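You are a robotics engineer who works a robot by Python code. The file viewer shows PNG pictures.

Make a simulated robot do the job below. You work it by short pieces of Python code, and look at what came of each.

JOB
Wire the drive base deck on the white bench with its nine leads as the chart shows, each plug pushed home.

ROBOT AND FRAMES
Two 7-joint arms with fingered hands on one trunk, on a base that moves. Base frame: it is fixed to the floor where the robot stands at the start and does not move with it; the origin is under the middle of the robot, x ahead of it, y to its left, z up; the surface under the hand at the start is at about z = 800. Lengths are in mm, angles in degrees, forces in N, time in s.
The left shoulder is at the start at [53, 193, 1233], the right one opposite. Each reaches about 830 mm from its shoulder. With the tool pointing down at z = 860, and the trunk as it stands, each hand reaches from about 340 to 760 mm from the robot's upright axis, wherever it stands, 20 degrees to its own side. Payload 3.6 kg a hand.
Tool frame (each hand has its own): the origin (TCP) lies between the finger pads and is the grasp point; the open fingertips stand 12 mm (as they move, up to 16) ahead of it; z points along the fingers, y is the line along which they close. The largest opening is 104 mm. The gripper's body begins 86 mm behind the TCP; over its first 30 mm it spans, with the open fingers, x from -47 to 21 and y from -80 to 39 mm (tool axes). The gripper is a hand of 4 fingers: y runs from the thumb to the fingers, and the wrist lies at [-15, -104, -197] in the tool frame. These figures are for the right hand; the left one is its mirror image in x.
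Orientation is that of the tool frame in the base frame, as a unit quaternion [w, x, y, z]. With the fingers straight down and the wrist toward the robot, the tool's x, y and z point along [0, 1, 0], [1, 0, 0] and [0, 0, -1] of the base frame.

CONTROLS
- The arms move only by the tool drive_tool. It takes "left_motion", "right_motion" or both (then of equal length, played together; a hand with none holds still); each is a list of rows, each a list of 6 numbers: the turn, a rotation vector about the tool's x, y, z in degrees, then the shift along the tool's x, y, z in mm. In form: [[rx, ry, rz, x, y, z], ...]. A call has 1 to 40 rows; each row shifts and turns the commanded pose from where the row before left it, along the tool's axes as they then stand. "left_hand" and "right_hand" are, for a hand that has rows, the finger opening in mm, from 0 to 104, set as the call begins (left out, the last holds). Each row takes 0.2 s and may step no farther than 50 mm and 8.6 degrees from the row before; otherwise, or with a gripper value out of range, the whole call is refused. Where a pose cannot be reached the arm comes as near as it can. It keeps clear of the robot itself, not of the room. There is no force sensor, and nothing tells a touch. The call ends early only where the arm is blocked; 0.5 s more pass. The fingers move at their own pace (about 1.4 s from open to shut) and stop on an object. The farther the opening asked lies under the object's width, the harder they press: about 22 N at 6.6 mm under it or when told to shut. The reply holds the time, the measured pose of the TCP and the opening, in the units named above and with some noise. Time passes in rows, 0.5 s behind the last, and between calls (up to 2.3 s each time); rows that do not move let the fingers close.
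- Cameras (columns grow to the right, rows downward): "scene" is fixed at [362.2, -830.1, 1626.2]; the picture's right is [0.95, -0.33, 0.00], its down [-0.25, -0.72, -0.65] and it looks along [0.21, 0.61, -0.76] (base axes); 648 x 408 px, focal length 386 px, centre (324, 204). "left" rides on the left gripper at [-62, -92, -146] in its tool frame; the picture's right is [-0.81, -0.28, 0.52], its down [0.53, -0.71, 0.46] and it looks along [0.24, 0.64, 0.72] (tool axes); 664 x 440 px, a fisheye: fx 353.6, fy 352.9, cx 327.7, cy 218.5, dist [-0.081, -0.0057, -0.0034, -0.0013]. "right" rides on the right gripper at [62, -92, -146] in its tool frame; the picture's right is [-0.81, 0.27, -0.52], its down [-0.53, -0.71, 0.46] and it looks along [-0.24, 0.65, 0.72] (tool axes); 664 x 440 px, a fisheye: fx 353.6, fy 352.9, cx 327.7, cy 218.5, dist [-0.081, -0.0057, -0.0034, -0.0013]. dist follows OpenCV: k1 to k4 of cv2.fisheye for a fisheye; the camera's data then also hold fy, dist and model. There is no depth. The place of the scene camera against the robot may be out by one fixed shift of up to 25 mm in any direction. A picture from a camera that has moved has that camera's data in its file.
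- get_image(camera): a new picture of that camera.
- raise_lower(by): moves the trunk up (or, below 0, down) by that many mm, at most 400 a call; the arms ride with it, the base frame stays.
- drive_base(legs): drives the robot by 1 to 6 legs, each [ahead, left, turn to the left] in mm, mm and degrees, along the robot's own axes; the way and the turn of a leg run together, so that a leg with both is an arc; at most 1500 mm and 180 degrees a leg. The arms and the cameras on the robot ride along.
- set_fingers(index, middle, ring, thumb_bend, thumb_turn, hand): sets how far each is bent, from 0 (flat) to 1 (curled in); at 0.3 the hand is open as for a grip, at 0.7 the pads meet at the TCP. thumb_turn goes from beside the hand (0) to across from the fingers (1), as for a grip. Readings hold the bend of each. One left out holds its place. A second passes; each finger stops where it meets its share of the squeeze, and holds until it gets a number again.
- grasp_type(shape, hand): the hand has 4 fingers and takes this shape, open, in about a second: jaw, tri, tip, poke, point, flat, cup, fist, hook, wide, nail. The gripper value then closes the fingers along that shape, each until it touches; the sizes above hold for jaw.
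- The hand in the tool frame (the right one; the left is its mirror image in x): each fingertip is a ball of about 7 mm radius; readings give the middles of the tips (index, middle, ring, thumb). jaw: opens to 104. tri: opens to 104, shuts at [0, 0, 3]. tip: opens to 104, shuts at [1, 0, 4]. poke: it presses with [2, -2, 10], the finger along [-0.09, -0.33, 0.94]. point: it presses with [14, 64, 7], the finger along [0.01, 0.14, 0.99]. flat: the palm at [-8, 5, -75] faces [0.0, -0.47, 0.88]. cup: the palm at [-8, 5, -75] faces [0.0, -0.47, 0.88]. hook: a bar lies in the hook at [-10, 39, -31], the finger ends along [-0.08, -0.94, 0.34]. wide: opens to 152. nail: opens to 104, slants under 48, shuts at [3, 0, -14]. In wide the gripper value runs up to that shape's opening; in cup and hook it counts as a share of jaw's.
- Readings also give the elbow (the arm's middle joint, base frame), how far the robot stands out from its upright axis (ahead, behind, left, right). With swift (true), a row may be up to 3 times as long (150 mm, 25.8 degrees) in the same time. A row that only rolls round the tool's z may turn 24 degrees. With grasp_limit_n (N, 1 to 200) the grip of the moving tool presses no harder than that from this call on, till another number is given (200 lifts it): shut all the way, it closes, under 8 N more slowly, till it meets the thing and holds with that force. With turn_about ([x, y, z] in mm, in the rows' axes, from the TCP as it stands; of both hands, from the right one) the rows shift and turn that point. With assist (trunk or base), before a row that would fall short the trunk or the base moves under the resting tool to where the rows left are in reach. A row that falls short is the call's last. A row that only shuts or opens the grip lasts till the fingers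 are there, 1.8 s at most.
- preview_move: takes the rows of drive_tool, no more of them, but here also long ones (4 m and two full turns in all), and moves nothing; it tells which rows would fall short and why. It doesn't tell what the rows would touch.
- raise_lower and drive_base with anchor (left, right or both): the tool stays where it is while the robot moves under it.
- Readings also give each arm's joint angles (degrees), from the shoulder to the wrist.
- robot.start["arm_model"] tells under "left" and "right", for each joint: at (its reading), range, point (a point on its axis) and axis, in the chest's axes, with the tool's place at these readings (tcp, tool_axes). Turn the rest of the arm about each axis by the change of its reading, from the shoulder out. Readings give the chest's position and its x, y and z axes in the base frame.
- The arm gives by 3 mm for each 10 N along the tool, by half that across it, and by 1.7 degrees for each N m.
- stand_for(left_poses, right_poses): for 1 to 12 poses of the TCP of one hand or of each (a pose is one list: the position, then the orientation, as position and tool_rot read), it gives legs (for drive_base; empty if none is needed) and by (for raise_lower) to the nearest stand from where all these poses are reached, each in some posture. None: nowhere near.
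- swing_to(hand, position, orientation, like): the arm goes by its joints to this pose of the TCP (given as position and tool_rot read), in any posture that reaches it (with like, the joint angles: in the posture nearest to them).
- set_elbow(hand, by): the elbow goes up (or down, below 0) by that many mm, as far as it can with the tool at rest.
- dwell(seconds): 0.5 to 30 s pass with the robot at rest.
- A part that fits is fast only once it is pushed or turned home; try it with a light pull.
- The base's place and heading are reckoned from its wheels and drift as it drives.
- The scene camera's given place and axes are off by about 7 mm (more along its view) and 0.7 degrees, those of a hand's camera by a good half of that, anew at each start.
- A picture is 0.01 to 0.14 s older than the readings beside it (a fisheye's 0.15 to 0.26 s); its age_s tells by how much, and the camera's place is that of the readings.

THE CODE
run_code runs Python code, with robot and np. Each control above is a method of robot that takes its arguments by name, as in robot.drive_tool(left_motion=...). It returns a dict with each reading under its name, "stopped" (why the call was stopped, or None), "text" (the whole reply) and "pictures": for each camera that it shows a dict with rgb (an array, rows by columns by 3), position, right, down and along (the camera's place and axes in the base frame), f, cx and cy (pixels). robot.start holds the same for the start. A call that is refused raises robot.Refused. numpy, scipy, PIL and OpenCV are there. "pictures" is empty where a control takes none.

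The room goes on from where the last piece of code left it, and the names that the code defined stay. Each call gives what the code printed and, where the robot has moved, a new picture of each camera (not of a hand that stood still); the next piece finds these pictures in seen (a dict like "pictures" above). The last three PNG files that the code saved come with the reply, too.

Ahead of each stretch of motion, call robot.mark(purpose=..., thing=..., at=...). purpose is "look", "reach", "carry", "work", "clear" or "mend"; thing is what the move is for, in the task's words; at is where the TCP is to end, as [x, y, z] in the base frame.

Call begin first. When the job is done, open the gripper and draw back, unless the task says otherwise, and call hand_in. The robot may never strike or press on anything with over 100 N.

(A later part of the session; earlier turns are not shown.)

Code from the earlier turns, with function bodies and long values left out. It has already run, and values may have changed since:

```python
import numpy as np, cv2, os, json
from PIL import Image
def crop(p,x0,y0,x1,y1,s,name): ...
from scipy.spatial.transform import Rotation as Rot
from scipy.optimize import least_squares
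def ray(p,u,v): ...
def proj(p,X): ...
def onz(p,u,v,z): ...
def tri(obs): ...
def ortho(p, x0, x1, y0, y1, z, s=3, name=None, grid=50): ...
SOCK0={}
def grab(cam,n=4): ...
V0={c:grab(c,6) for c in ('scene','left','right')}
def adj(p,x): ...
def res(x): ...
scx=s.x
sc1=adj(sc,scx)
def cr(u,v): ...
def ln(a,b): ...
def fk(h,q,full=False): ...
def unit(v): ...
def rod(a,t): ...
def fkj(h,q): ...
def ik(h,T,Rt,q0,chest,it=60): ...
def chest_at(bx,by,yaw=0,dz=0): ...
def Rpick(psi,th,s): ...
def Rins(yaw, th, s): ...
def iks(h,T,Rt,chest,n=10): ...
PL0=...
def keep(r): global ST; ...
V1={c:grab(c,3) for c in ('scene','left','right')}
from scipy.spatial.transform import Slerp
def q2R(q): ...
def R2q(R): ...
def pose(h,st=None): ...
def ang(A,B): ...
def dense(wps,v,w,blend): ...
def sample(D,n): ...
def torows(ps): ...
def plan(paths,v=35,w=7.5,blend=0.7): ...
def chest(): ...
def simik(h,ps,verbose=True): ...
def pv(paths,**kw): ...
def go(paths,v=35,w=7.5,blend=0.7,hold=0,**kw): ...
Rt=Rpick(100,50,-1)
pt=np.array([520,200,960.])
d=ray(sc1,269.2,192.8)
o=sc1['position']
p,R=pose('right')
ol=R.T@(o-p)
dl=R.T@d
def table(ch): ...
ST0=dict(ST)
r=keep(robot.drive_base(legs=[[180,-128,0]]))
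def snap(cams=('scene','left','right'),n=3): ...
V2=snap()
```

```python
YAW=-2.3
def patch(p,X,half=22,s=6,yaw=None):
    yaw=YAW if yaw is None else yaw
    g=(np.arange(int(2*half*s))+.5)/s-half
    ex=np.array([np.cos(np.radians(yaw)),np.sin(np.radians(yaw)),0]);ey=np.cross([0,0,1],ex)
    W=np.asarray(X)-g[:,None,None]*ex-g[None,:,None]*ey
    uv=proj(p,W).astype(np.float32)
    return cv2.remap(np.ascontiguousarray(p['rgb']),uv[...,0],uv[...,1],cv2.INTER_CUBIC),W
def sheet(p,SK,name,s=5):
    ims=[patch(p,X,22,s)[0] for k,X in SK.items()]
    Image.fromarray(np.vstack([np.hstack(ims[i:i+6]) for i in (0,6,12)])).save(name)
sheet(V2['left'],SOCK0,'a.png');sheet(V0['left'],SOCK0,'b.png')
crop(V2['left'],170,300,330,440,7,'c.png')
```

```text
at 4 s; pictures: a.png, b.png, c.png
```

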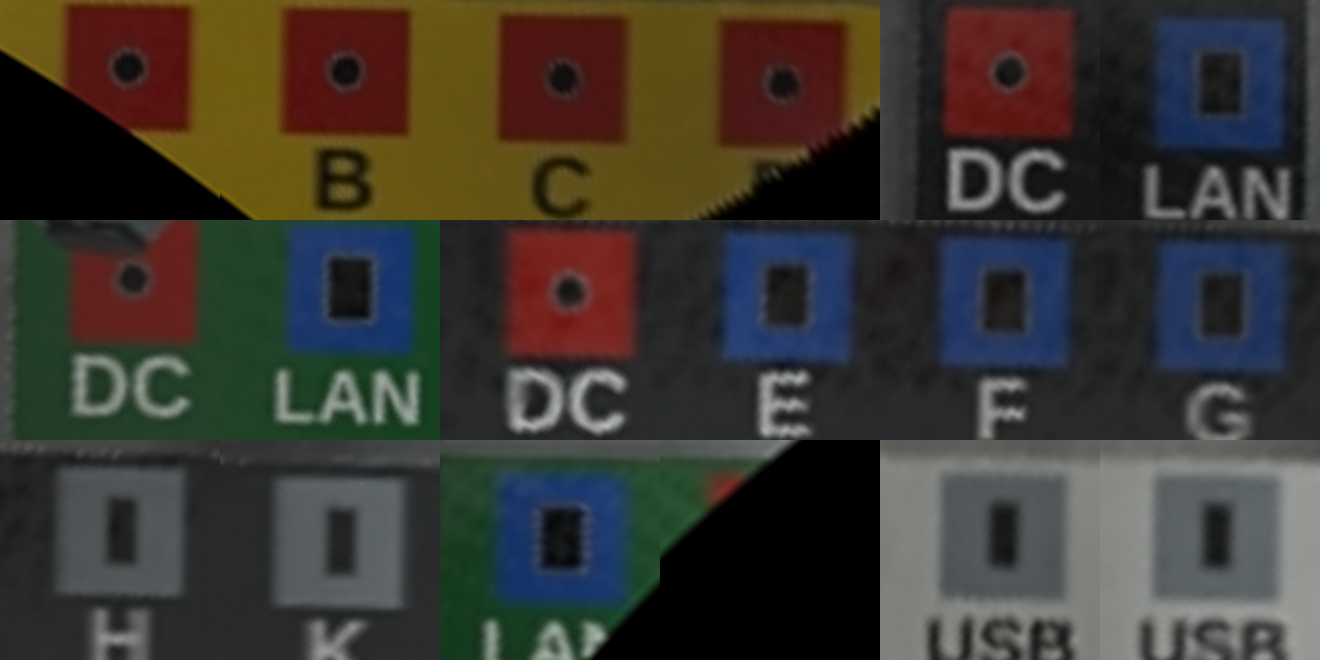

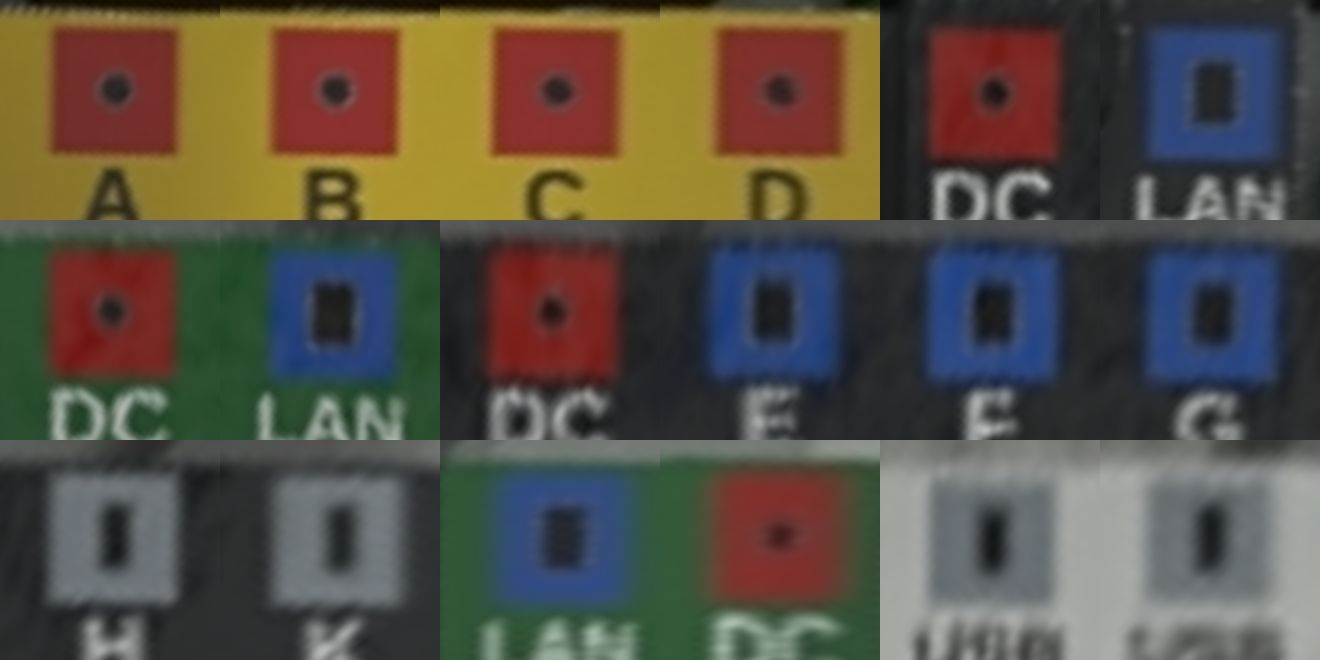

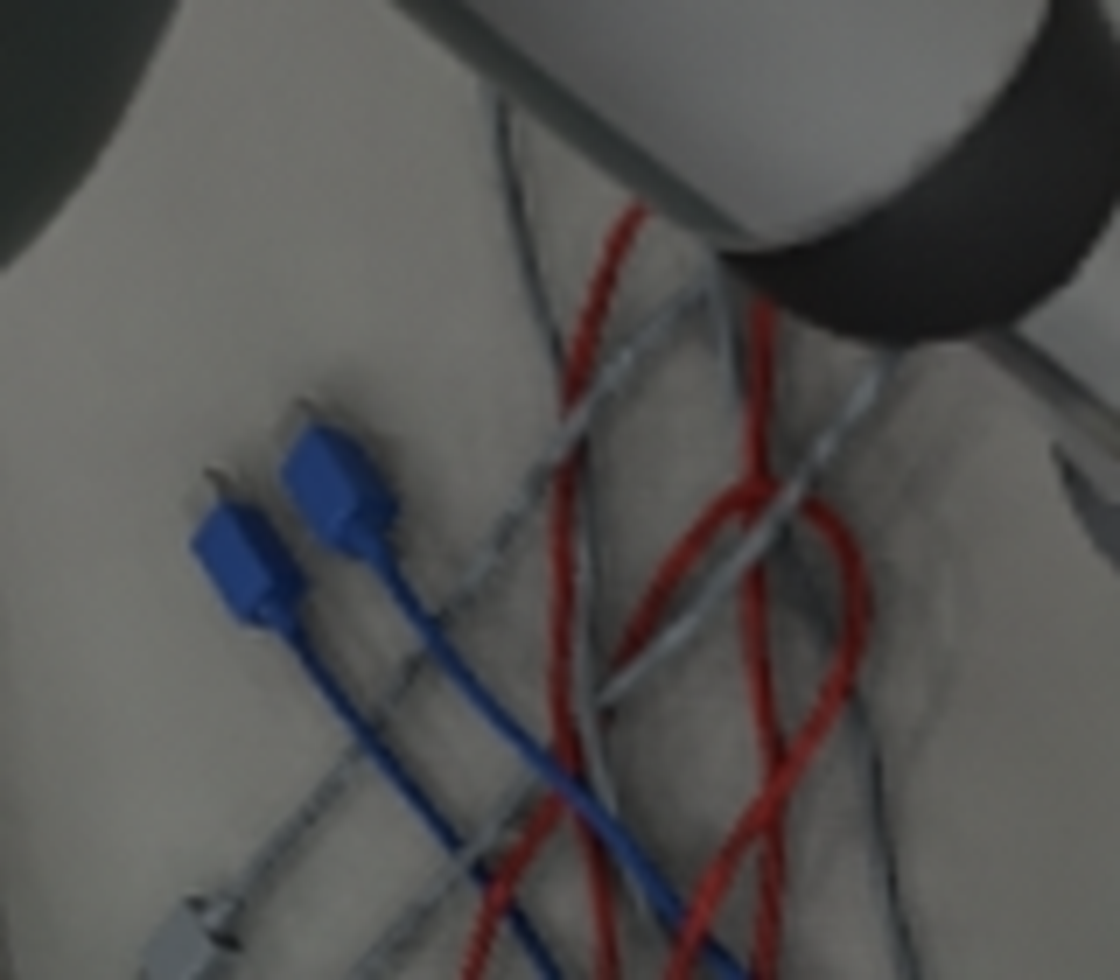

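```python
from scipy.special import erf
KIND={k:('DC' if k in ('A','B','C','D') or k.endswith('DC') else 'USB' if k in('H','K','DEP','RAD') else 'LAN') for k in SOCK0}
def box1(x,h,s): return .5*(erf((x+h)/(1.414*s))-erf((x-h)/(1.414*s)))
def detect(p,X,kind,search=8):
    uv=proj(p,X)
    if not(8<uv[0]<p['rgb'].shape[1]-8 and 8<uv[1]<p['rgb'].shape[0]-8): return None
    if (X-p['position'])@p['along']<20: return None
    s=2;half=15+search;im,W=patch(p,X,half,s);im=im.astype(float);n=30*s
    g=(np.arange(n)+.5)/s-15
    def basis(dx,dy,sx,sy):
        sq=np.outer(box1(g-dx,12.8,sx),box1(g-dy,12.8,sy))
        hx,hy={'DC':(2.6,2.6),'LAN':(6.4,4.4),'USB':(6.4,2.6)}[kind]
        ho=np.outer(box1(g-dx,hx,sx),box1(g-dy,hy,sy))
        return np.c_[np.ones(n*n),sq.ravel(),ho.ravel()]
    B=basis(0,0,1,1);Q,_=np.linalg.qr(B);sc_=0
    for j in (1,2):
        sc_=sc_+sum(cv2.filter2D(im[...,c],-1,Q[:,j].reshape(n,n),anchor=(0,0))**2 for c in range(3))
    var=sum(cv2.filter2D(im[...,c]**2,-1,np.ones((n,n)),anchor=(0,0))-cv2.filter2D(im[...,c],-1,np.ones((n,n)),anchor=(0,0))**2/n/n for c in range(3))
    m=2*search*s+1;r2=(sc_/(var+1))[:m,:m];i,j=np.unravel_index(r2.argmax(),r2.shape)
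    sub=im[i:i+n,j:j+n].reshape(-1,3)
    def f(x):
        B=basis(*x);return (sub-B@np.linalg.lstsq(B,sub,rcond=None)[0]).ravel()
    o=least_squares(f,[0,0,1,1],bounds=([-3,-3,.3,.3],[3,3,3,3]),diff_step=None,max_nfev=12)
    r2=1-np.sum(o.fun**2)/(np.sum((sub-sub.mean(0))**2)+1)
    ex=np.array([np.cos(np.radians(YAW)),np.sin(np.radians(YAW)),0]);ey=np.cross([0,0,1],ex)
    Y=X-(i/s-search+o.x[0])*ex-(j/s-search+o.x[1])*ey
    return proj(p,Y),r2,Y-X
for p in (V2['left'],V2['right'],V0['left'],V0['right']):
    print([(k,round(d[1],2),d[2][:2].round(1).tolist()) for k,X in SOCK0.items() for d in [detect(p,X,KIND[k],12)] if d])
print([(k,round(d[1],2),d[2][:2].round(1).tolist()) for k,X in SOCK0.items() for d in [detect(adj(V1['scene'],scx),X,KIND[k],8)] if d])
```

```text
[('B', np.float64(0.92), [7.5, -3.6]), ('C', np.float64(0.93), [6.1, -2.9]), ('D', np.float64(0.59), [4.7, -2.9]), ('LSDC', np.float64(0.84), [7.5, -4.1]), ('LSLAN', np.float64(0.85), [5.4, -2.4]), ('LDDC', np.float64(0.45), [9.0, -5.3]), ('LDLAN', np.float64(0.91), [8.0, -4.4]), ('CDC', np.float64(0.88), [7.2, -4.5]), ('E', np.float64(0.92), [6.6, -3.6]), ('F', np.float64(0.92), [5.4, -3.1]), ('G', np.float64(0.92), [4.7, -2.6]), ('H', np.float64(0.97), [3.5, -2.4]), ('K', np.float64(0.97), [1.4, -2.2]), ('RDLAN', np.float64(0.86), [2.2, -2.4]), ('DEP', np.float64(0.99), [2.6, -2.8]), ('RAD', np.float64(0.98), [2.5, -1.3])]
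[('D', np.float64(0.85), [-3.3, -0.2]), ('LSDC', np.float64(0.94), [-0.5, -3.7]), ('LSLAN', np.float64(0.94), [-2.1, -1.6]), ('CDC', np.float64(0.88), [0.6, -4.7]), ('E', np.float64(0.9), [0.4, -2.8]), ('F', np.float64(0.91), [-0.7, -2.5]), ('G', np.float64(0.94), [-1.3, -2.1]), ('H', np.float64(0.97), [-2.1, -2.2]), ('K', np.float64(0.96), [-3.8, -0.4]), ('RDLAN', np.float64(0.93), [-4.6, -0.3]), ('RDDC', np.float64(0.94), [-4.8, 1.1]), ('DEP', np.float64(0.99), [-1.9, -2.8]), ('RAD', np.float64(0.98), [-1.4, -2.9])]
[('A', np.float64(0.94), [3.7, -1.0]), ('B', np.float64(0.93), [3.6, -1.1]), ('C', np.float64(0.94), [3.5, -1.5]), ('D', np.float64(0.94), [3.5, -2.2]), ('LSDC', np.float64(0.94), [3.1, -1.1]), ('LSLAN', np.float64(0.95), [3.1, -1.0]), ('LDDC', np.float64(0.92), [3.5, -0.6]), ('LDLAN', np.float64(0.93), [3.1, -0.8]), ('CDC', np.float64(0.86), [3.4, -0.7]), ('E', np.float64(0.88), [3.8, -0.8]), ('F', np.float64(0.9), [3.2, -0.7]), ('G', np.float64(0.92), [2.9, -0.7]), ('H', np.float64(0.97), [2.3, -1.0]), ('K', np.float64(0.96), [1.9, -2.1]), ('RDLAN', np.float64(0.94), [2.2, -2.8]), ('RDDC', np.float64(0.92), [2.7, -1.6]), ('DEP', np.float64(0.98), [1.7, -0.6]), ('RAD', np.float64(0.97), [2.5, -0.2])]
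[('A', np.float64(0.95), [-4.5, -0.3]), ('B', np.float64(0.95), [-4.3, -0.3]), ('C', np.float64(0.95), [-4.1, 0.2]), ('D', np.float64(0.96), [-3.9, 0.1]), ('LSDC', np.float64(0.92), [-3.9, -1.1]), ('LSLAN', np.float64(0.95), [-3.0, 0.1]), ('LDDC', np.float64(0.88), [-4.2, -1.8]), ('LDLAN', np.float64(0.93), [-4.1, -0.6]), ('CDC', np.float64(0.77), [-3.0, -0.9]), ('E', np.float64(0.86), [-2.1, -0.0]), ('F', np.float64(0.87), [-2.3, 0.0]), ('G', np.float64(0.89), [-2.2, 0.1]), ('H', np.float64(0.95), [-2.4, -0.4]), ('K', np.float64(0.96), [-2.6, 0.1]), ('RDLAN', np.float64(0.94), [-3.3, -0.3]), ('RDDC', np.float64(0.92), [-2.9, 0.5]), ('DEP', np.float64(0.98), [-2.6, -0.1]), ('RAD', np.float64(0.97), [-1.3, -1.2])]
[('A', np.float64(0.75), [-1.8, -1.4]), ('B', np.float64(0.79), [-1.5, -1.9]), ('C', np.float64(0.78), [-1.8, -0.5]), ('D', np.float64(0.79), [-1.6, -0.1]), ('LSDC', np.float64(0.79), [0.5, -2.4]), ('LSLAN', np.float64(0.9), [0.2, -0.4]), ('LDDC', np.float64(0.74), [0.8, -1.4]), ('LDLAN', np.float64(0.86), [-0.3, -0.4]), ('CDC', np.float64(0.72), [2.1, -1.0]), ('E', np.float64(0.84), [1.8, -0.1]), ('F', np.float64(0.87), [1.5, -0.3]), ('G', np.float64(0.84), [1.3, -0.3]), ('H', np.float64(0.88), [0.8, -0.6]), ('K', np.float64(0.89), [-0.6, 1.9]), ('RDLAN', np.float64(0.85), [-1.2, 1.3]), ('RDDC', np.float64(0.8), [-0.6, 3.0]), ('DEP', np.float64(0.89), [1.0, -0.2]), ('RAD', np.float64(0.91), [2.6, -1.7])]
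at 4 s; pictures: none, as the robot has not moved
```

```python
NAMES=list(SOCK0);OBS=[]
CAL=dict(left=np.zeros(6),right=np.zeros(6),scene=scx.copy(),stand={0:np.zeros(3)},cur=1)
SOCK={k:np.r_[X[:2],843.] for k,X in SOCK0.items()}
for V in (V0,V1): 
    for c in V: V[c]['stand']=0
for c in V2: V2[c]['stand']=1
def Rc(p):
    M=np.c_[p['right'],p['down'],p['along']];U,_,Vt=np.linalg.svd(M);return U@Vt
def cal(p,C=None,extra=None):
    C=C or CAL;q=dict(p)
    if p['cam']=='scene': q=adj(p,C['scene'])
    else:
        x=C[p['cam']];R=Rc(p);pos=p['position']+R@x[3:6];R=R@Rot.from_rotvec(np.radians(x[:3])).as_matrix()
        if p['stand']!=C['cur']:
            s=C['stand'][p['stand']];Z=rod([0,0,1],np.radians(s[2]));c=np.array([600,-150,0]);pos=Z@(pos-c)+c+[s[0],s[1],0];R=Z@R
        q.update(position=pos,right=R[:,0],down=R[:,1],along=R[:,2])
    if extra is not None: q=adj(q,extra)
    return q
FULL=set()
def observe(p,search=8,thr=0.8,add=True,skip=()):
    q=cal(p);o={}
    for k,X in SOCK.items():
        if k in FULL or k in skip: continue
        d=detect(q,X,KIND[k],search)
        if d and d[1]>(thr if p['cam']!='scene' else 0.7) and np.abs(d[2]).max()<search+1: o[k]=d[0]
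    p['obs']=o
    if add and len(o)>=3: OBS.append(p)
    return o
for p in (V0['left'],V0['right'],V1['scene'],V2['left'],V2['right']): print(len(observe(p,12)))
def BA(sp=0.25,sr=0.04,verbose=True):
    global SOCK
    st=[s for s in CAL['stand'] if s!=CAL['cur']];nh=[i for i,p in enumerate(OBS) if p['cam']!='scene']
    def unpack(x):
        C=dict(left=x[0:6],right=x[6:12],scene=x[12:18],cur=CAL['cur'],stand={s:x[18+3*i:21+3*i] for i,s in enumerate(st)});n=18+3*len(st)
        SK={k:np.r_[x[n+2*i:n+2*i+2],x[n+36]] for i,k in enumerate(NAMES)};n+=37
        return C,SK,{j:x[n+6*i:n+6*i+6] for i,j in enumerate(nh)}
    def f(x,ret=False):
        C,SK,ex=unpack(x);o=[];per=[]
        for j,p in enumerate(OBS):
            q=cal(p,C,ex.get(j));ks=list(p['obs']);e=proj(q,np.array([SK[k] for k in ks]))-np.array([p['obs'][k] for k in ks]);o.append(e.ravel()/0.2);per.append(e)
        if ret: return per
        for c in('left','right'): o+=[C[c][:3]/0.4,C[c][3:]/3]
        o+=[C['scene'][:3]/1.,C['scene'][3:]/20]
        for s in st: o+=[C['stand'][s]/[6,6,.5]]
        for j in ex: o+=[ex[j][:3]/sr,ex[j][3:]/sp]
        return np.concatenate(o)
    x0=np.r_[CAL['left'],CAL['right'],CAL['scene'],np.ravel([CAL['stand'][s] for s in st]),np.ravel([SOCK[k][:2] for k in NAMES]),SOCK['A'][2],np.ravel([OBS[j].get('ex',np.zeros(6)) for j in nh])]
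    o=least_squares(f,x0,loss='soft_l1',f_scale=2.,max_nfev=25);C,SK,ex=unpack(o.x);CAL.update(C);SOCK=SK
    for j in ex: OBS[j]['ex']=ex[j]
    sd=np.sqrt(np.diag(np.linalg.inv(o.jac.T@o.jac)))
    if verbose:
        for c,i in(('left',0),('right',6),('scene',12)): print(c,CAL[c],'sd',sd[i:i+6])
        print(CAL['stand'],'z',SOCK['A'][2],sd[18+3*len(st)+36],'xy sd',sd[18+3*len(st):20+3*len(st)])
        for j,e in list(enumerate(f(o.x,True)))[-8:]: print(j,OBS[j]['cam'],len(e),'rms %.2f'%np.sqrt((e**2).mean()),ex.get(j))
BA()
for k in SOCK: print(k,SOCK[k])
d=SOCK['K']-SOCK['CDC'];print(np.degrees(np.arctan2(d[0],-d[1])),np.linalg.norm(d)/5)
```

```text
18
17
18
14
13
left [-0.25  0.19 -0.28 -4.68  4.99 -5.54] sd [0.16 0.16 0.21 3.35 3.03 3.34]
right [ 0.25 -0.44 -0.17  3.14 -0.39  4.14] sd [0.17 0.15 0.21 3.01 2.59 3.05]
scene [ -0.23  -0.22   0.58   0.92   4.48 -24.46] sd [0.15 0.16 0.29 4.99 8.3  7.25]
{0: array([-0.06, -1.58, -0.2 ])} z 842.7950969013837 5.421711495616303 xy sd [2.94 3.79]
0 left 18 rms 0.06 [ 0.05  0.06 -0.01 -0.16  0.2  -0.27]
1 right 17 rms 0.07 [-0.02 -0.01 -0.02  0.17 -0.2  -0.03]
2 scene 18 rms 0.05 None
3 left 14 rms 0.07 [-0.06 -0.05  0.01  0.14 -0.16  0.3 ]
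4 right 13 rms 0.07 [ 0.02  0.01  0.02 -0.15  0.17  0.02]
A [513.79 -89.21 842.8 ]
B [ 511.52 -133.24  842.8 ]
C [ 509.16 -177.1   842.8 ]
D [ 506.97 -220.93  842.8 ]
LSDC [ 603.07 -104.11  842.8 ]
LSLAN [ 597.18 -215.82  842.8 ]
LDDC [604.34  18.27 842.8 ]
LDLAN [601.98 -29.32 842.8 ]
CDC [700.13 -55.69 842.8 ]
E [697.85 -99.29 842.8 ]
F [ 695.52 -143.03  842.8 ]
G [ 693.21 -186.73  842.8 ]
H [ 690.88 -230.56  842.8 ]
K [ 688.57 -274.35  842.8 ]
RDLAN [ 588.18 -290.24  842.8 ]
RDDC [ 585.69 -337.95  842.8 ]
DEP [ 788.37 -174.84  842.8 ]
RAD [ 782.21 -294.05  842.8 ]
-3.0250913988864356 43.79290036084643
at 4 s; pictures: none, as the robot has not moved
```

```python
YAW=-3.03
def gam(im,g=0.7): return (255*(im/255.)**g).astype(np.uint8)
def top(p,x0,x1,y0,y1,z=804,s=3,name='a.png',grid=50,g=0.8):
    q=cal(p) if 'cal' not in p else p;q=dict(q);q['rgb']=gam(q['rgb'],g);return ortho(q,x0,x1,y0,y1,z,s,name,grid)
V2b=grab('scene',8);V2b['stand']=1
top(V2b,430,850,-720,-400,804,3.2,'a.png',grid=0)
top(V2['right'],430,850,-750,-400,804,3.2,'b.png')
```

```text
at 4 s; pictures: a.png, b.png
```

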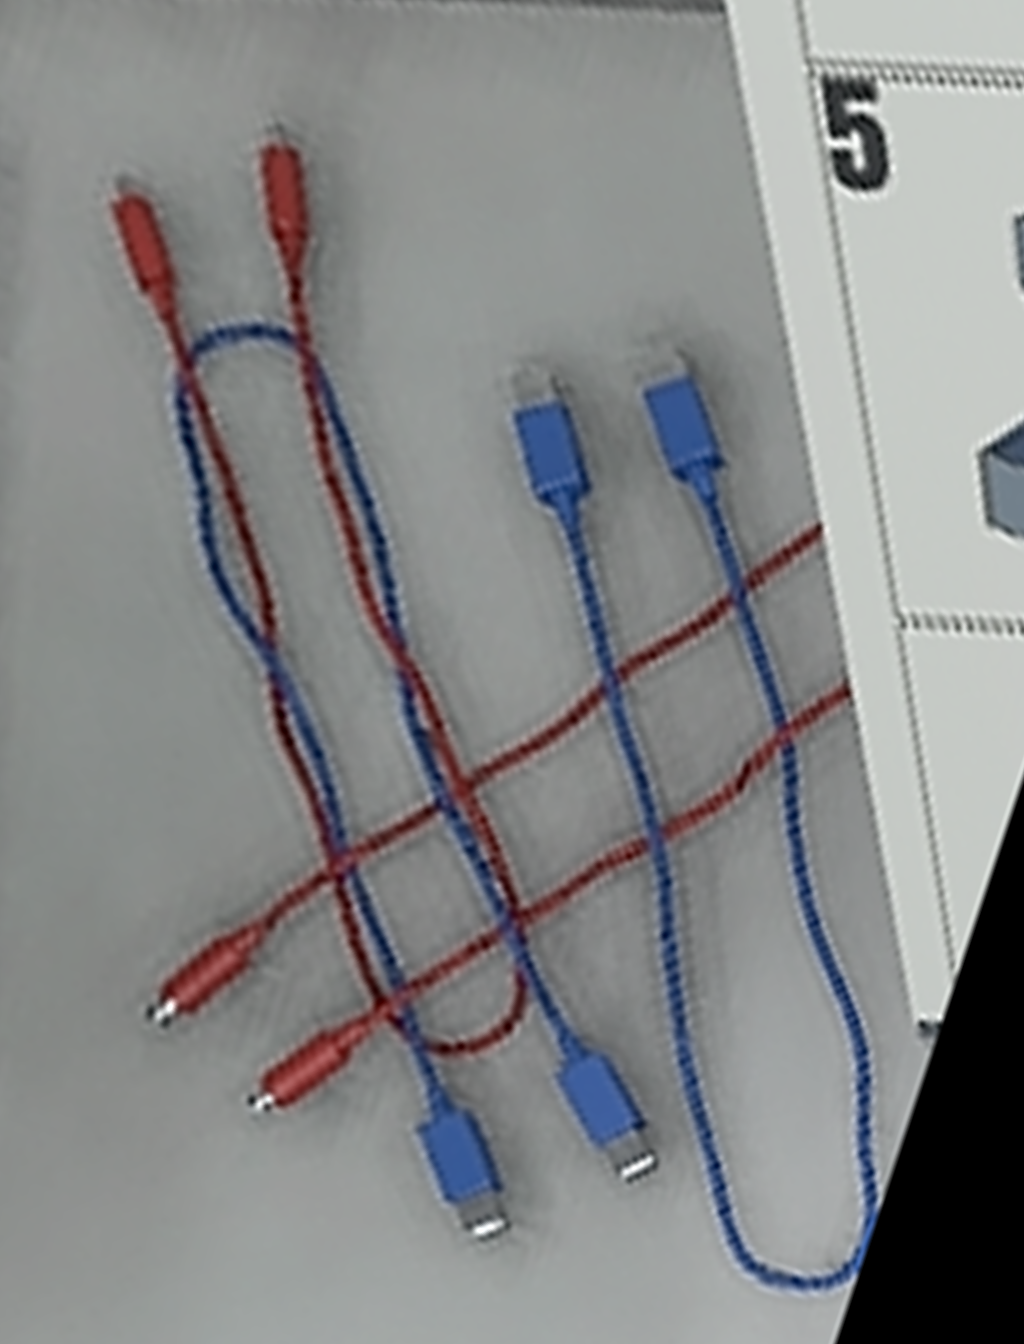

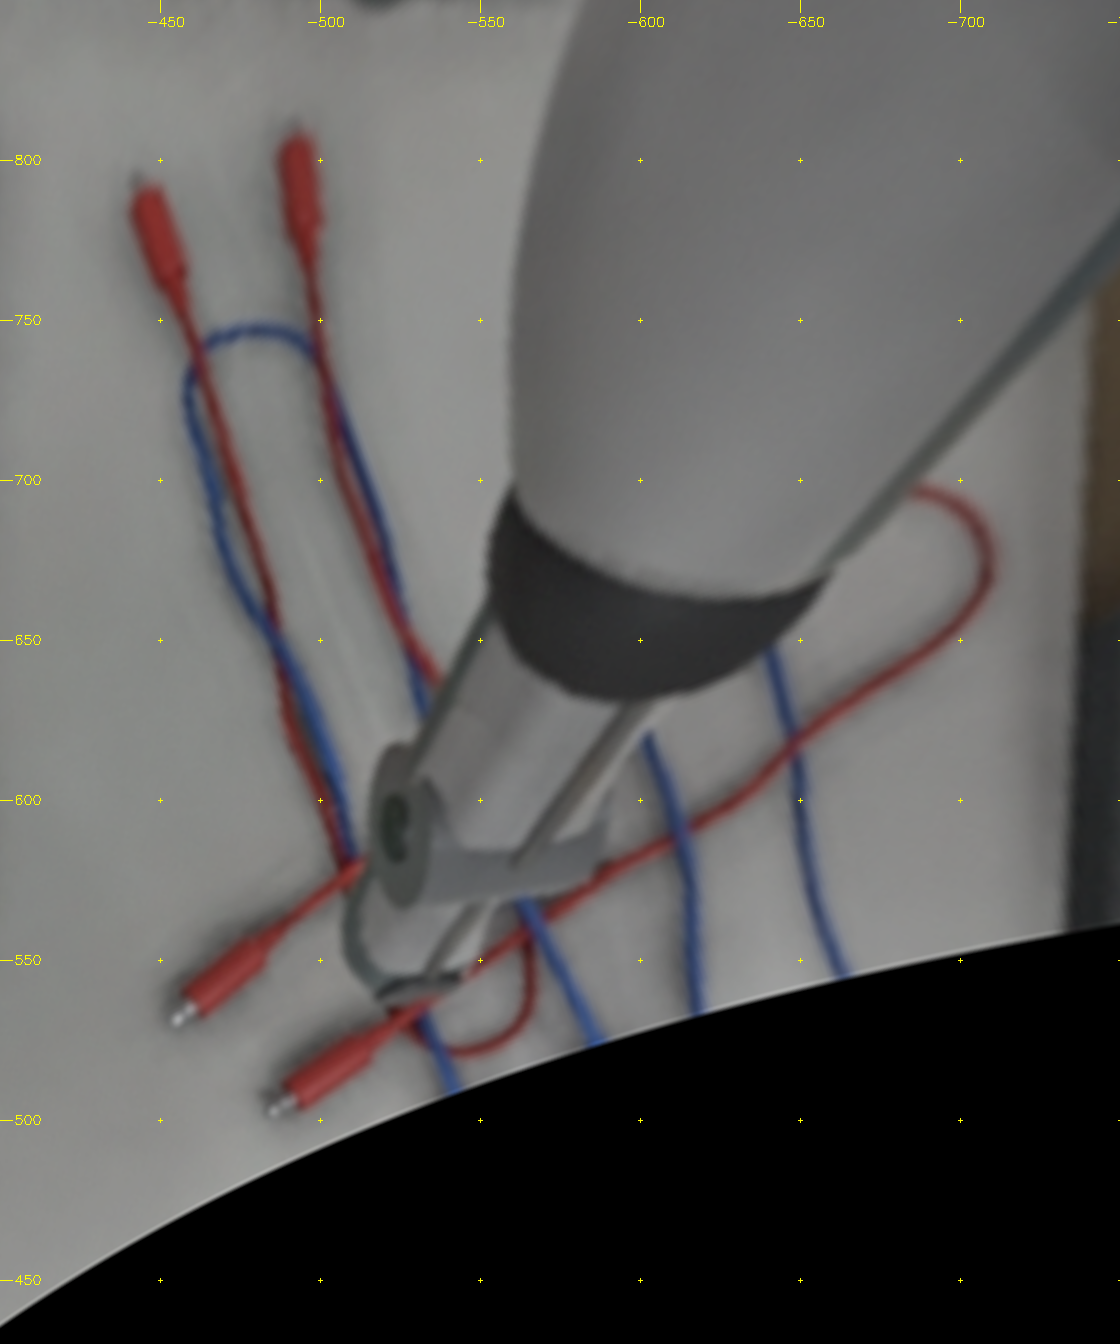

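```python
pv({'left':[([640,195,945],Rpick(112,50,-1))]})
pv({'left':[([640,195,945],Rpick(112,50,-1)),([645,330,850],Rpick(115,50,-1)),([645,330,810],Rpick(115,50,-1))]})
```

```text
rows 10
left max err 0.3 q end [  40.   11.  -18.  109.  -45. -107.   -1.] elbow [358. 121. 951.] wrist [ 596.   25. 1083.]
every row is in reach
left fingertips at the last pose, as now bent (base frame): [[694.0, 218.0, 940.0], [648.0, 166.0, 980.0], [643.0, 169.0, 997.0], [584.0, 174.0, 941.0]]
rows 16
left max err 0.1 q end [ 33.  20.  -7.  85. -37. -80.  15.] elbow [321. 172. 951.] wrist [610. 158. 948.]
every row is in reach
left fingertips at the last pose, as now bent (base frame): [[697.0, 355.0, 805.0], [654.0, 301.0, 845.0], [650.0, 303.0, 862.0], [590.0, 306.0, 806.0]]
at 4 s; pictures: scene
```

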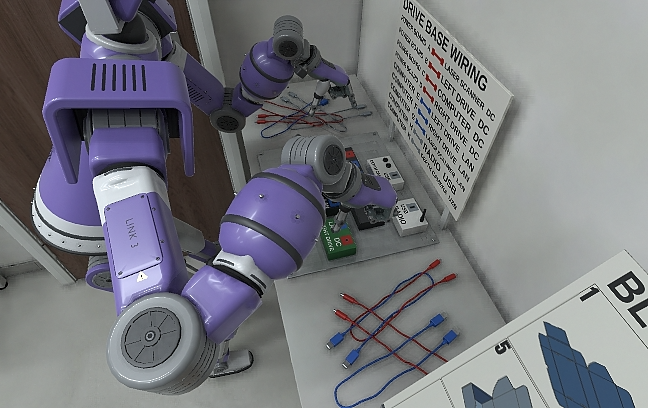

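```python
STAND=1
def snap(cams=('scene','left','right'),n=3):
    V={c:grab(c,n) for c in cams}
    for c in V: V[c]['st']=dict(ST); V[c]['stand']=STAND
    return V
robot.mark(purpose='reach',thing='grey USB lead, first plug',at=[640,195,945])
r=go({'left':[([640,195,945],Rpick(112,50,-1))]},left_hand=36)
print(ST['left_fingertips'],ST['chest position'])
V3=snap(('left',),4)
crop(gam(V3['left']['rgb']),0,0,664,440,2,'a.png')
top(V3['left'],450,900,60,420,804,3,'b.png')
```

```text
left at [640.9 194.8 943.6] err [ 0.9 -0.2 -1.4] 0.24 deg w 36.7 q [ 100.   44. -104.  109.   33. -115.   70.] elbow [471.3, 267.9, 1177.4]
[[0.5, 25.3, 4.3], [9.0, -4.0, -46.9], [25.3, -7.5, -55.9], [-0.1, -26.1, 3.4]] [213.6, -122.0, 1241.1]
at 6 s; pictures: scene, left, a.png, b.png
```

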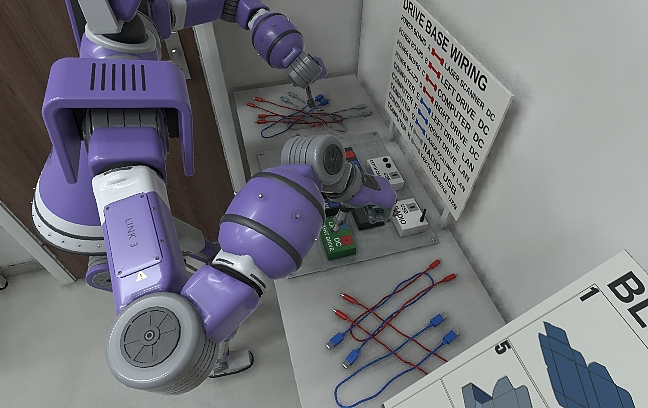

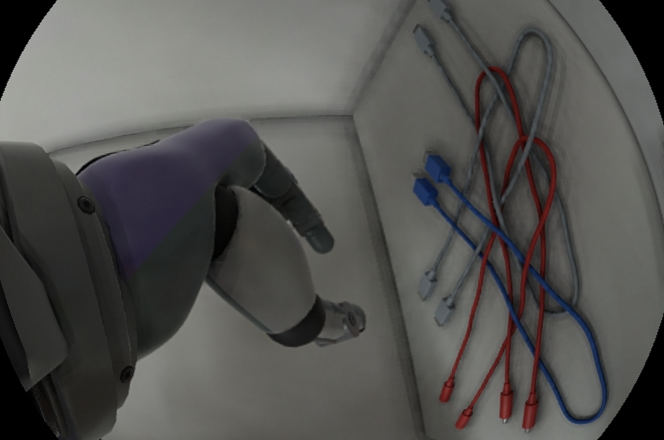

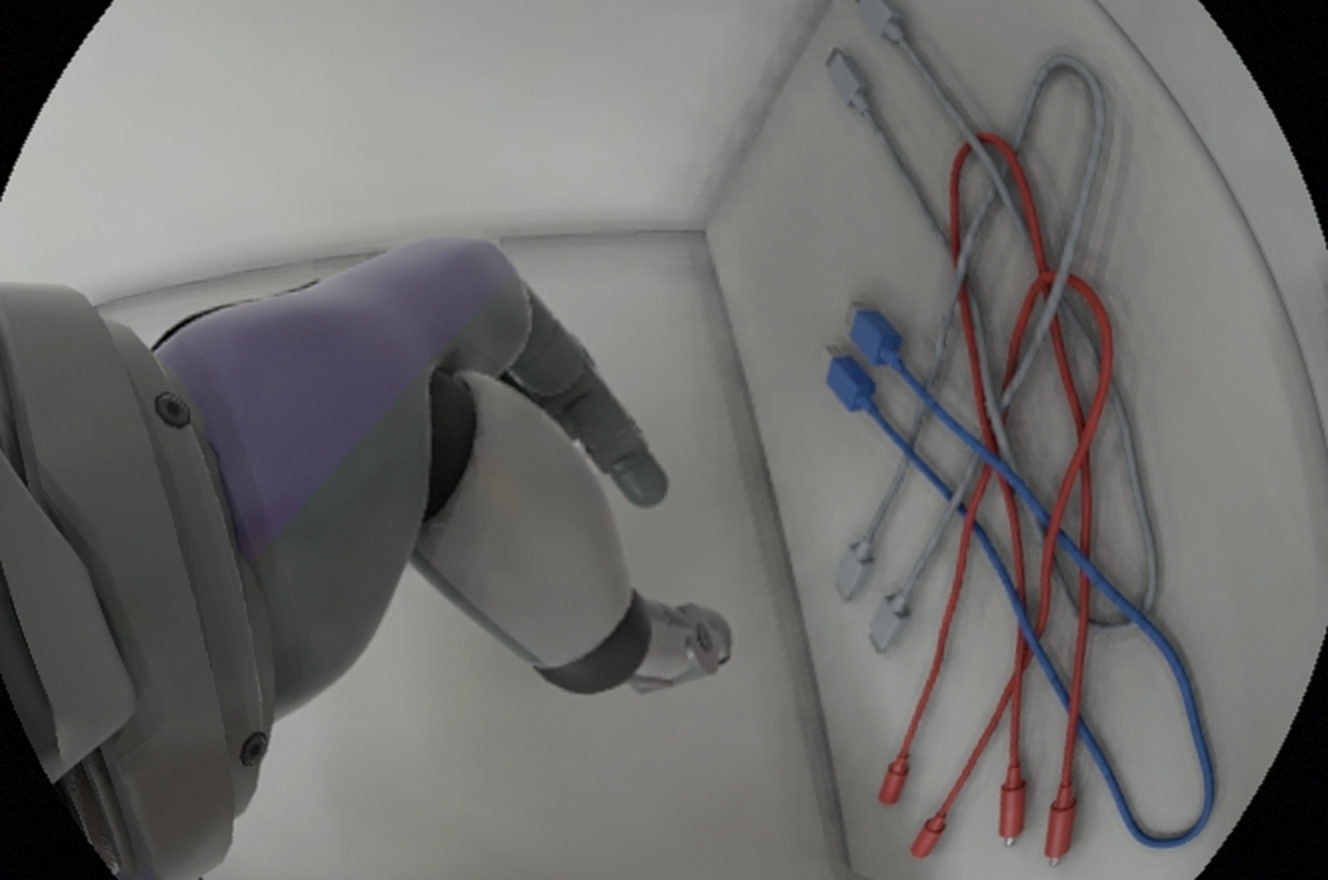

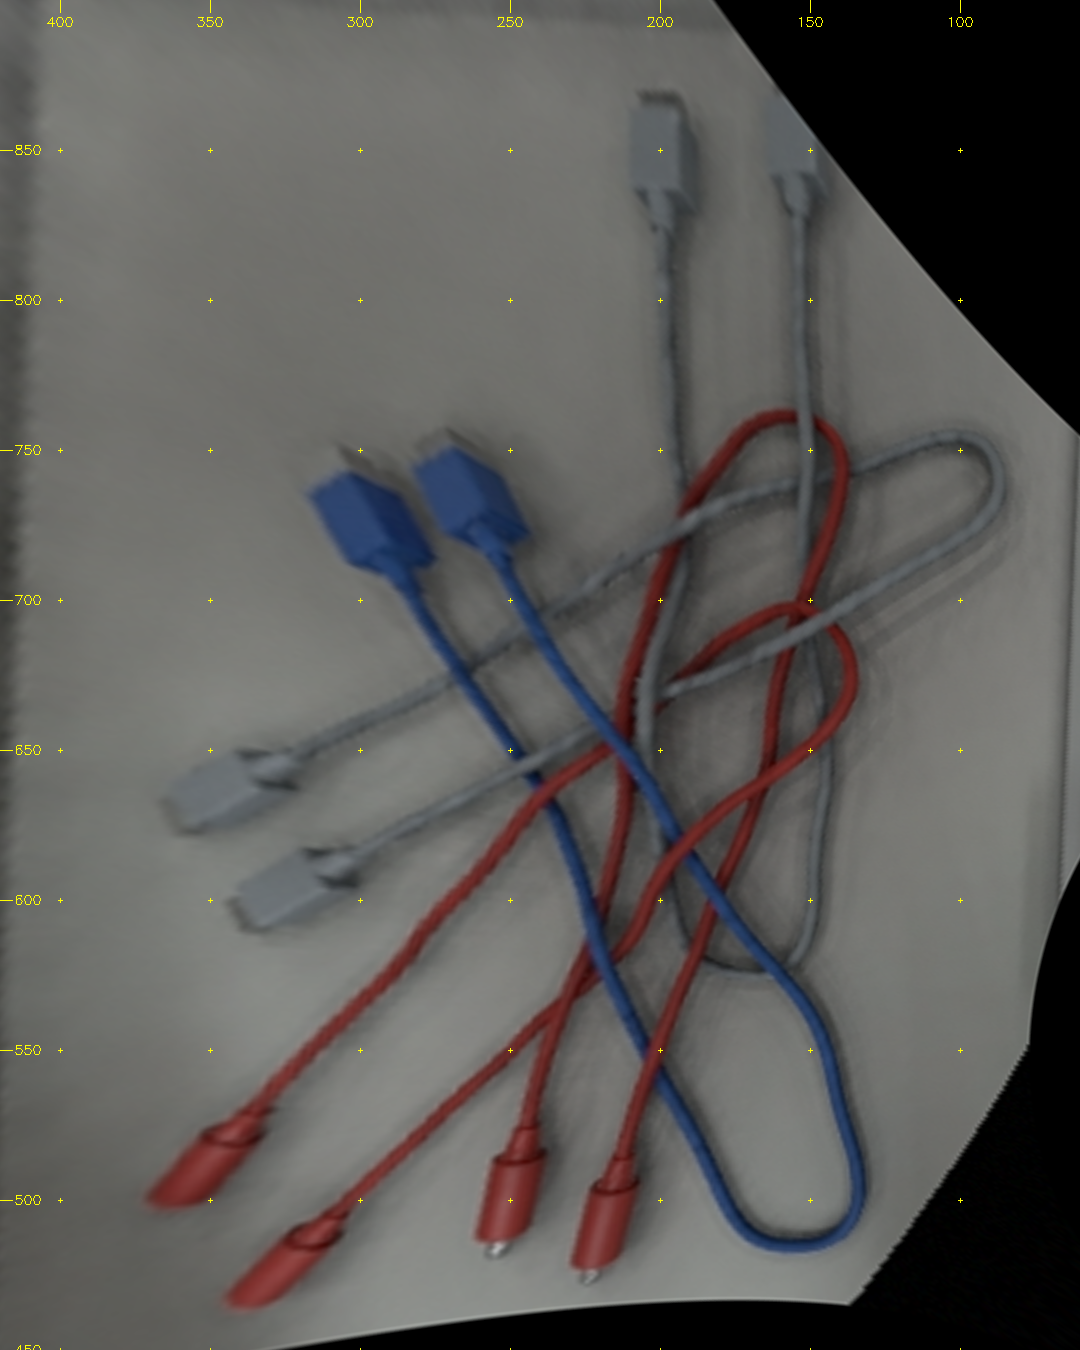

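```python
def view(p,X,half=35,n=560,up=(0,0,1),g=0.65,calib=True):
    # virtual pinhole close-up aimed at X; returns a camera dict
    q=cal(p) if calib else p;o=np.array(q['position']);d=np.asarray(X,float)-o;L=np.linalg.norm(d);d/=L
    r=unit(np.cross(d,up));dn=np.cross(d,r);f=n/2*L/half
    u=(np.arange(n)-(n-1)/2)/f
    W=o+100*(d+u[None,:,None]*r+u[:,None,None]*dn)
    uv=proj(q,W).astype(np.float32)
    im=cv2.remap(np.ascontiguousarray(q['rgb']),uv[...,0],uv[...,1],cv2.INTER_CUBIC)
    return dict(position=o,right=r,down=dn,along=d,f=f,cx=(n-1)/2,cy=(n-1)/2,rgb=gam(im,g),px=f/q['f'])
def save(ims,name,cols=2):
    ims=[i['rgb'] if isinstance(i,dict) else i for i in ims]
    while len(ims)%cols: ims.append(np.zeros_like(ims[0]))
    Image.fromarray(np.vstack([np.hstack(ims[i:i+cols]) for i in range(0,len(ims),cols)])).save(name)
p=V3['left']
save([view(p,[730,278,807],45),view(p,[620,330,805],45),view(p,[497,233,807],45),view(p,[850,185,805],45)],'a.png')
save([view(V2['left'],[730,278,807],45),view(V0['left'],[497,233,807],45),view(V2b,[490,-565,807],50),view(V0['right'],[490,-565,807],50)],'b.png')
```

```text
at 6 s; pictures: a.png, b.png
```

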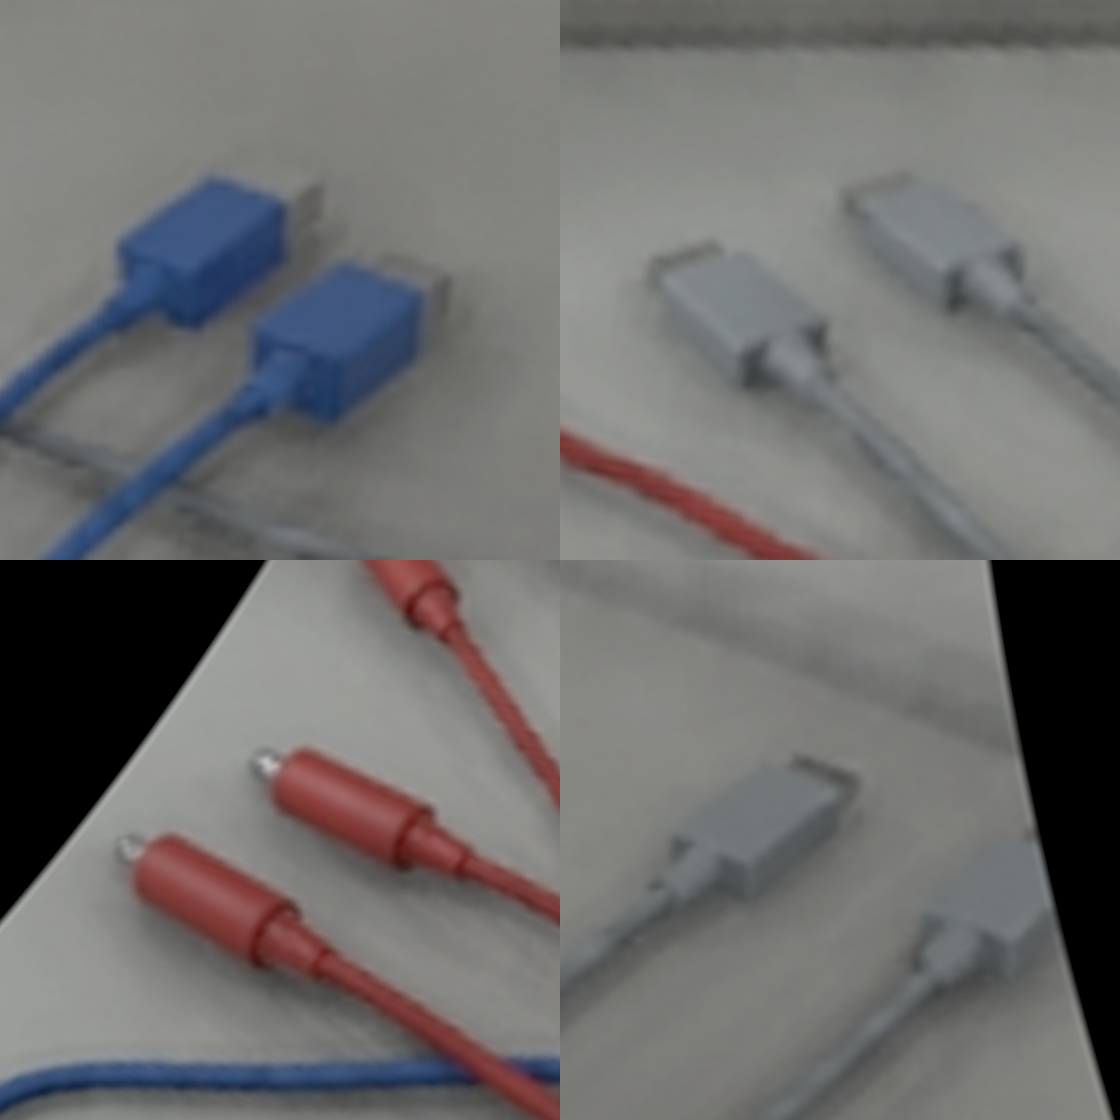

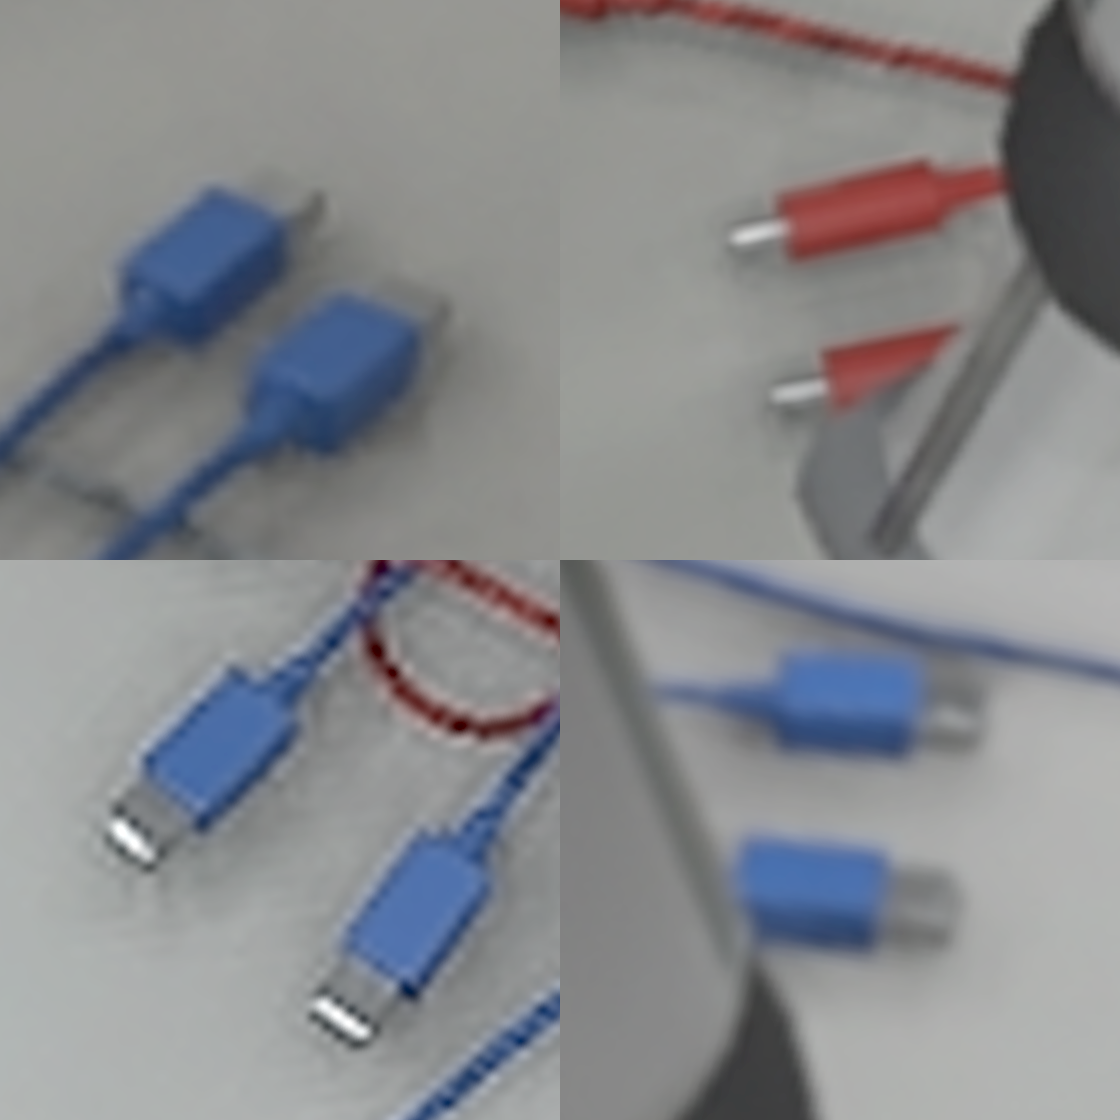

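```python
from scipy.ndimage import map_coordinates
DIM=dict(LAN=dict(L=24,W=16,T=13,l=12,w=11.7,t=8,r0=4,r1=2.8,rl=10),USB=dict(L=24,W=16,T=8,l=10,w=12,t=4.5,r0=4,r1=2.8,rl=10),DC=dict(L=25,W=11.5,T=11.5,l=9.5,w=5.5,t=5.5,r0=4,r1=2.8,rl=10))
# plug frame: origin at the middle of the body, x toward the tip, y across the width, z across the thickness
def prism(x0,x1,a0,b0,a1,b1,rnd):
    if rnd: th=np.arange(20)*2*np.pi/20;c=np.c_[np.cos(th),np.sin(th)]
    else: c=np.array([[1,1],[-1,1],[-1,-1],[1,-1.]])
    n=len(c);Vv=np.r_[np.c_[np.full(n,x0),c*[a0,b0]],np.c_[np.full(n,x1),c*[a1,b1]]];return Vv,n,rnd
def parts(kind,D=None):
    D=D or DIM[kind];r=kind=='DC';L=D['L']/2
    return [prism(-L,L,D['W']/2,(D['W'] if r else D['T'])/2,D['W']/2,(D['W'] if r else D['T'])/2,r),prism(L,L+D['l'],D['w']/2,D['t']/2,D['w']/2,D['t']/2,r),prism(-L-D['rl'],-L,D['r1'],D['r1'],D['r0'],D['r0'],True)]
def planes(pt):
    Vv,n,_=pt;i=np.arange(n);N=np.cross(Vv[(i+1)%n]-Vv[i],Vv[i+n]-Vv[i]);N/=np.linalg.norm(N,axis=1)[:,None]
    N=np.r_[N,[[-1,0,0],[1,0,0]]];d=np.r_[np.sum(N[:n]*Vv[:n],1),-Vv[0,0],Vv[n,0]];return N,d
def edgesamples(kind,o,step=1.0,use=(0,1,2),D=None):
    ps=parts(kind,D);pl=[planes(p) for p in ps];out=[]
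    for k,(pt,(N,d)) in enumerate(zip(ps,pl)):
        if k not in use: continue
        Vv,n,rnd=pt;fr=N@o-d>0;E=[]
        for i in range(n):
            j=(i+1)%n;f0,f1=fr[i-1],fr[i]
            if f0!=f1 or (f0 and not rnd): E.append((i,i+n,f0!=f1))
            if (fr[i] or fr[n]) and k!=1: E.append((i,j,fr[i]!=fr[n]))
            if (fr[i] or fr[n+1]) and k!=2: E.append((i+n,j+n,fr[i]!=fr[n+1]))
        for a,b,sil in E:
            Ln=np.linalg.norm(Vv[a]-Vv[b]);m=max(1,int(Ln/step))
            for t in (np.arange(m)+.5)/m:
                if Ln>3.5 and min(t,1-t)*Ln<0.8: continue
                X=Vv[a]*(1-t)+Vv[b]*t;vis=True
                for kk,(N2,d2) in enumerate(pl):
                    if kk==k: continue
                    den=N2@(o-X);num=d2-N2@X;tt=num/np.where(abs(den)<1e-9,1e-9,den)
                    lo=max(tt[den<0].max(initial=0),1e-4);hi=tt[den>0].min(initial=1)
                    if lo<hi: vis=False;break
                if vis: out.append((k,a,b,t,sil))
    return out
def edgepts(kind,sm,D=None):
    ps=parts(kind,D);A=np.array([ps[k][0][a] for k,a,b,t,s in sm]);B=np.array([ps[k][0][b] for k,a,b,t,s in sm]);t=np.array([s[3] for s in sm])[:,None]
    return A*(1-t)+B*t,(B-A)/np.linalg.norm(B-A,axis=1)[:,None]
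def draw(v,kind,p,R,col=(255,255,0),im=None,D=None,use=(0,1,2)):
    im=v['rgb'].copy() if im is None else im
    sm=edgesamples(kind,R.T@(v['position']-p),0.8,use,D);X,_=edgepts(kind,sm,D)
    for u in proj(v,X@R.T+p): cv2.circle(im,(int(u[0]*8),int(u[1]*8)),7,col,-1,cv2.LINE_AA,3)
    return im
def fitplug(views,kind,posefn,x0,prior,ranges=(4,3,2,1.5,1.2,1.0),use=(0,1,2),silonly=False,verbose=True):
    # posefn(x,i)->(p,R,D); ranges in source pixels
    x=np.array(x0,float);prior=np.array(prior,float)
    for v in views:
        if 'G' not in v:
            f=v['rgb'].astype(np.float32);f=np.dstack([f.mean(2)*.8,(f[...,0]-f[...,1])*1.3,(f[...,2]-f[...,1])*1.6]);v['G']=cv2.GaussianBlur(f,(0,0),max(1,.45*v['px']))
    for rg in ranges:
        data=[]
        for i,v in enumerate(views):
            p,R,D=posefn(x,i);sm=edgesamples(kind,R.T@(v['position']-p),1.0,v.get('use',use),D)
            if silonly or v.get('sil'): sm=[s for s in sm if s[4]]
            X,T=edgepts(kind,sm,D);u=proj(v,X@R.T+p);tn=proj(v,(X+.1*T)@R.T+p)-u;ln_=np.linalg.norm(tn,axis=1);tn/=ln_[:,None];nn=np.c_[-tn[:,1],tn[:,0]]
            s=np.linspace(-rg,rg,41)*v['px'];h=.3*v['px']
            def smp(off): 
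                q=u[:,None,:]+(s[None,:,None]+off)*nn[:,None,:];return np.stack([map_coordinates(v['G'][...,c],[q[...,1],q[...,0]],order=1,mode='nearest') for c in range(3)],-1)
            g=np.linalg.norm(smp(h)-smp(-h),axis=2)/.6;gw=g*np.exp(-.5*(s/(1.2*rg*v['px']))**2)
            pk=np.zeros_like(g,bool);pk[:,1:-1]=(g[:,1:-1]>=g[:,:-2])&(g[:,1:-1]>=g[:,2:]);gw=gw*pk
            j=gw.argmax(1);st=gw[np.arange(len(j)),j];w=np.clip((st-2)/10,0,1)*np.clip(ln_/ln_.max()*1.5,0,1)**.5*v.get('wt',1)
            if 'mask' in v:
                ui=np.clip(u.round().astype(int),0,v['rgb'].shape[0]-1);w=w*(v['mask'][ui[:,1],ui[:,0]]==0)
            data.append((sm,u+s[j][:,None]*nn,nn,w))
        def f(x):
            o=[]
            for i,(v,(sm,tg,nn,w)) in enumerate(zip(views,data)):
                p,R,D=posefn(x,i);X,_=edgepts(kind,sm,D);o.append(np.sum((proj(v,X@R.T+p)-tg)*nn,1)/v['px']*w/(.2+.15*rg))
            return np.r_[np.concatenate(o),(x-x0)/prior]
        o=least_squares(f,x,loss='cauchy',max_nfev=15);x=o.x
    sd=np.sqrt(np.diag(np.linalg.pinv(o.jac.T@o.jac)))
    if verbose: print('x',x,'\nsd',sd,'inl',[int(np.sum(d[3]>.3)) for d in data],'med res %.2f'%np.median(np.abs(o.fun[np.abs(o.fun)>0])))
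    return x
def Ryaw(psi,pitch=0,roll=0): return Rot.from_euler('ZYX',[psi,pitch,roll],degrees=True).as_matrix()
TZ=800.
vs=[view(V3['left'],[730,278,807],45),view(V2['left'],[730,278,807],45)]
ims=[v['rgb'].copy() for v in vs];FB={}
for nm,x0 in (('B3b',[733,258,25]),('B3a',[725,294,28])):
    def pf(x,i): 
        D=dict(DIM['LAN'],L=x[3],W=x[4],T=x[5]);return np.array([x[0]+(x[6] if i else 0),x[1]+(x[7] if i else 0),TZ+x[5]/2]),Ryaw(x[2]),D
    x=fitplug(vs,'LAN',pf,np.r_[x0,24,16,13,0,0],[10,10,10,2,2,2,5,5],ranges=(7,5,4,3,2,1.5,1.2,1),use=(0,));FB[nm]=x
    for i,v in enumerate(vs): p,R,D=pf(x,i);draw(v,'LAN',p,R,im=ims[i],D=D)
save(ims,'a.png')
```

```text
x [731.24 260.03  26.04  23.05  15.19  12.08  -2.7   -5.44] 
sd [0.13 0.16 0.62 0.21 0.16 0.17 0.17 0.16] inl [95, 107] med res 0.41
x [723.08 292.66  29.65  25.26  14.88  11.57  -2.53  -5.7 ] 
sd [0.13 0.18 0.48 0.24 0.14 0.15 0.18 0.17] inl [115, 112] med res 0.31
at 6 s; pictures: a.png
```

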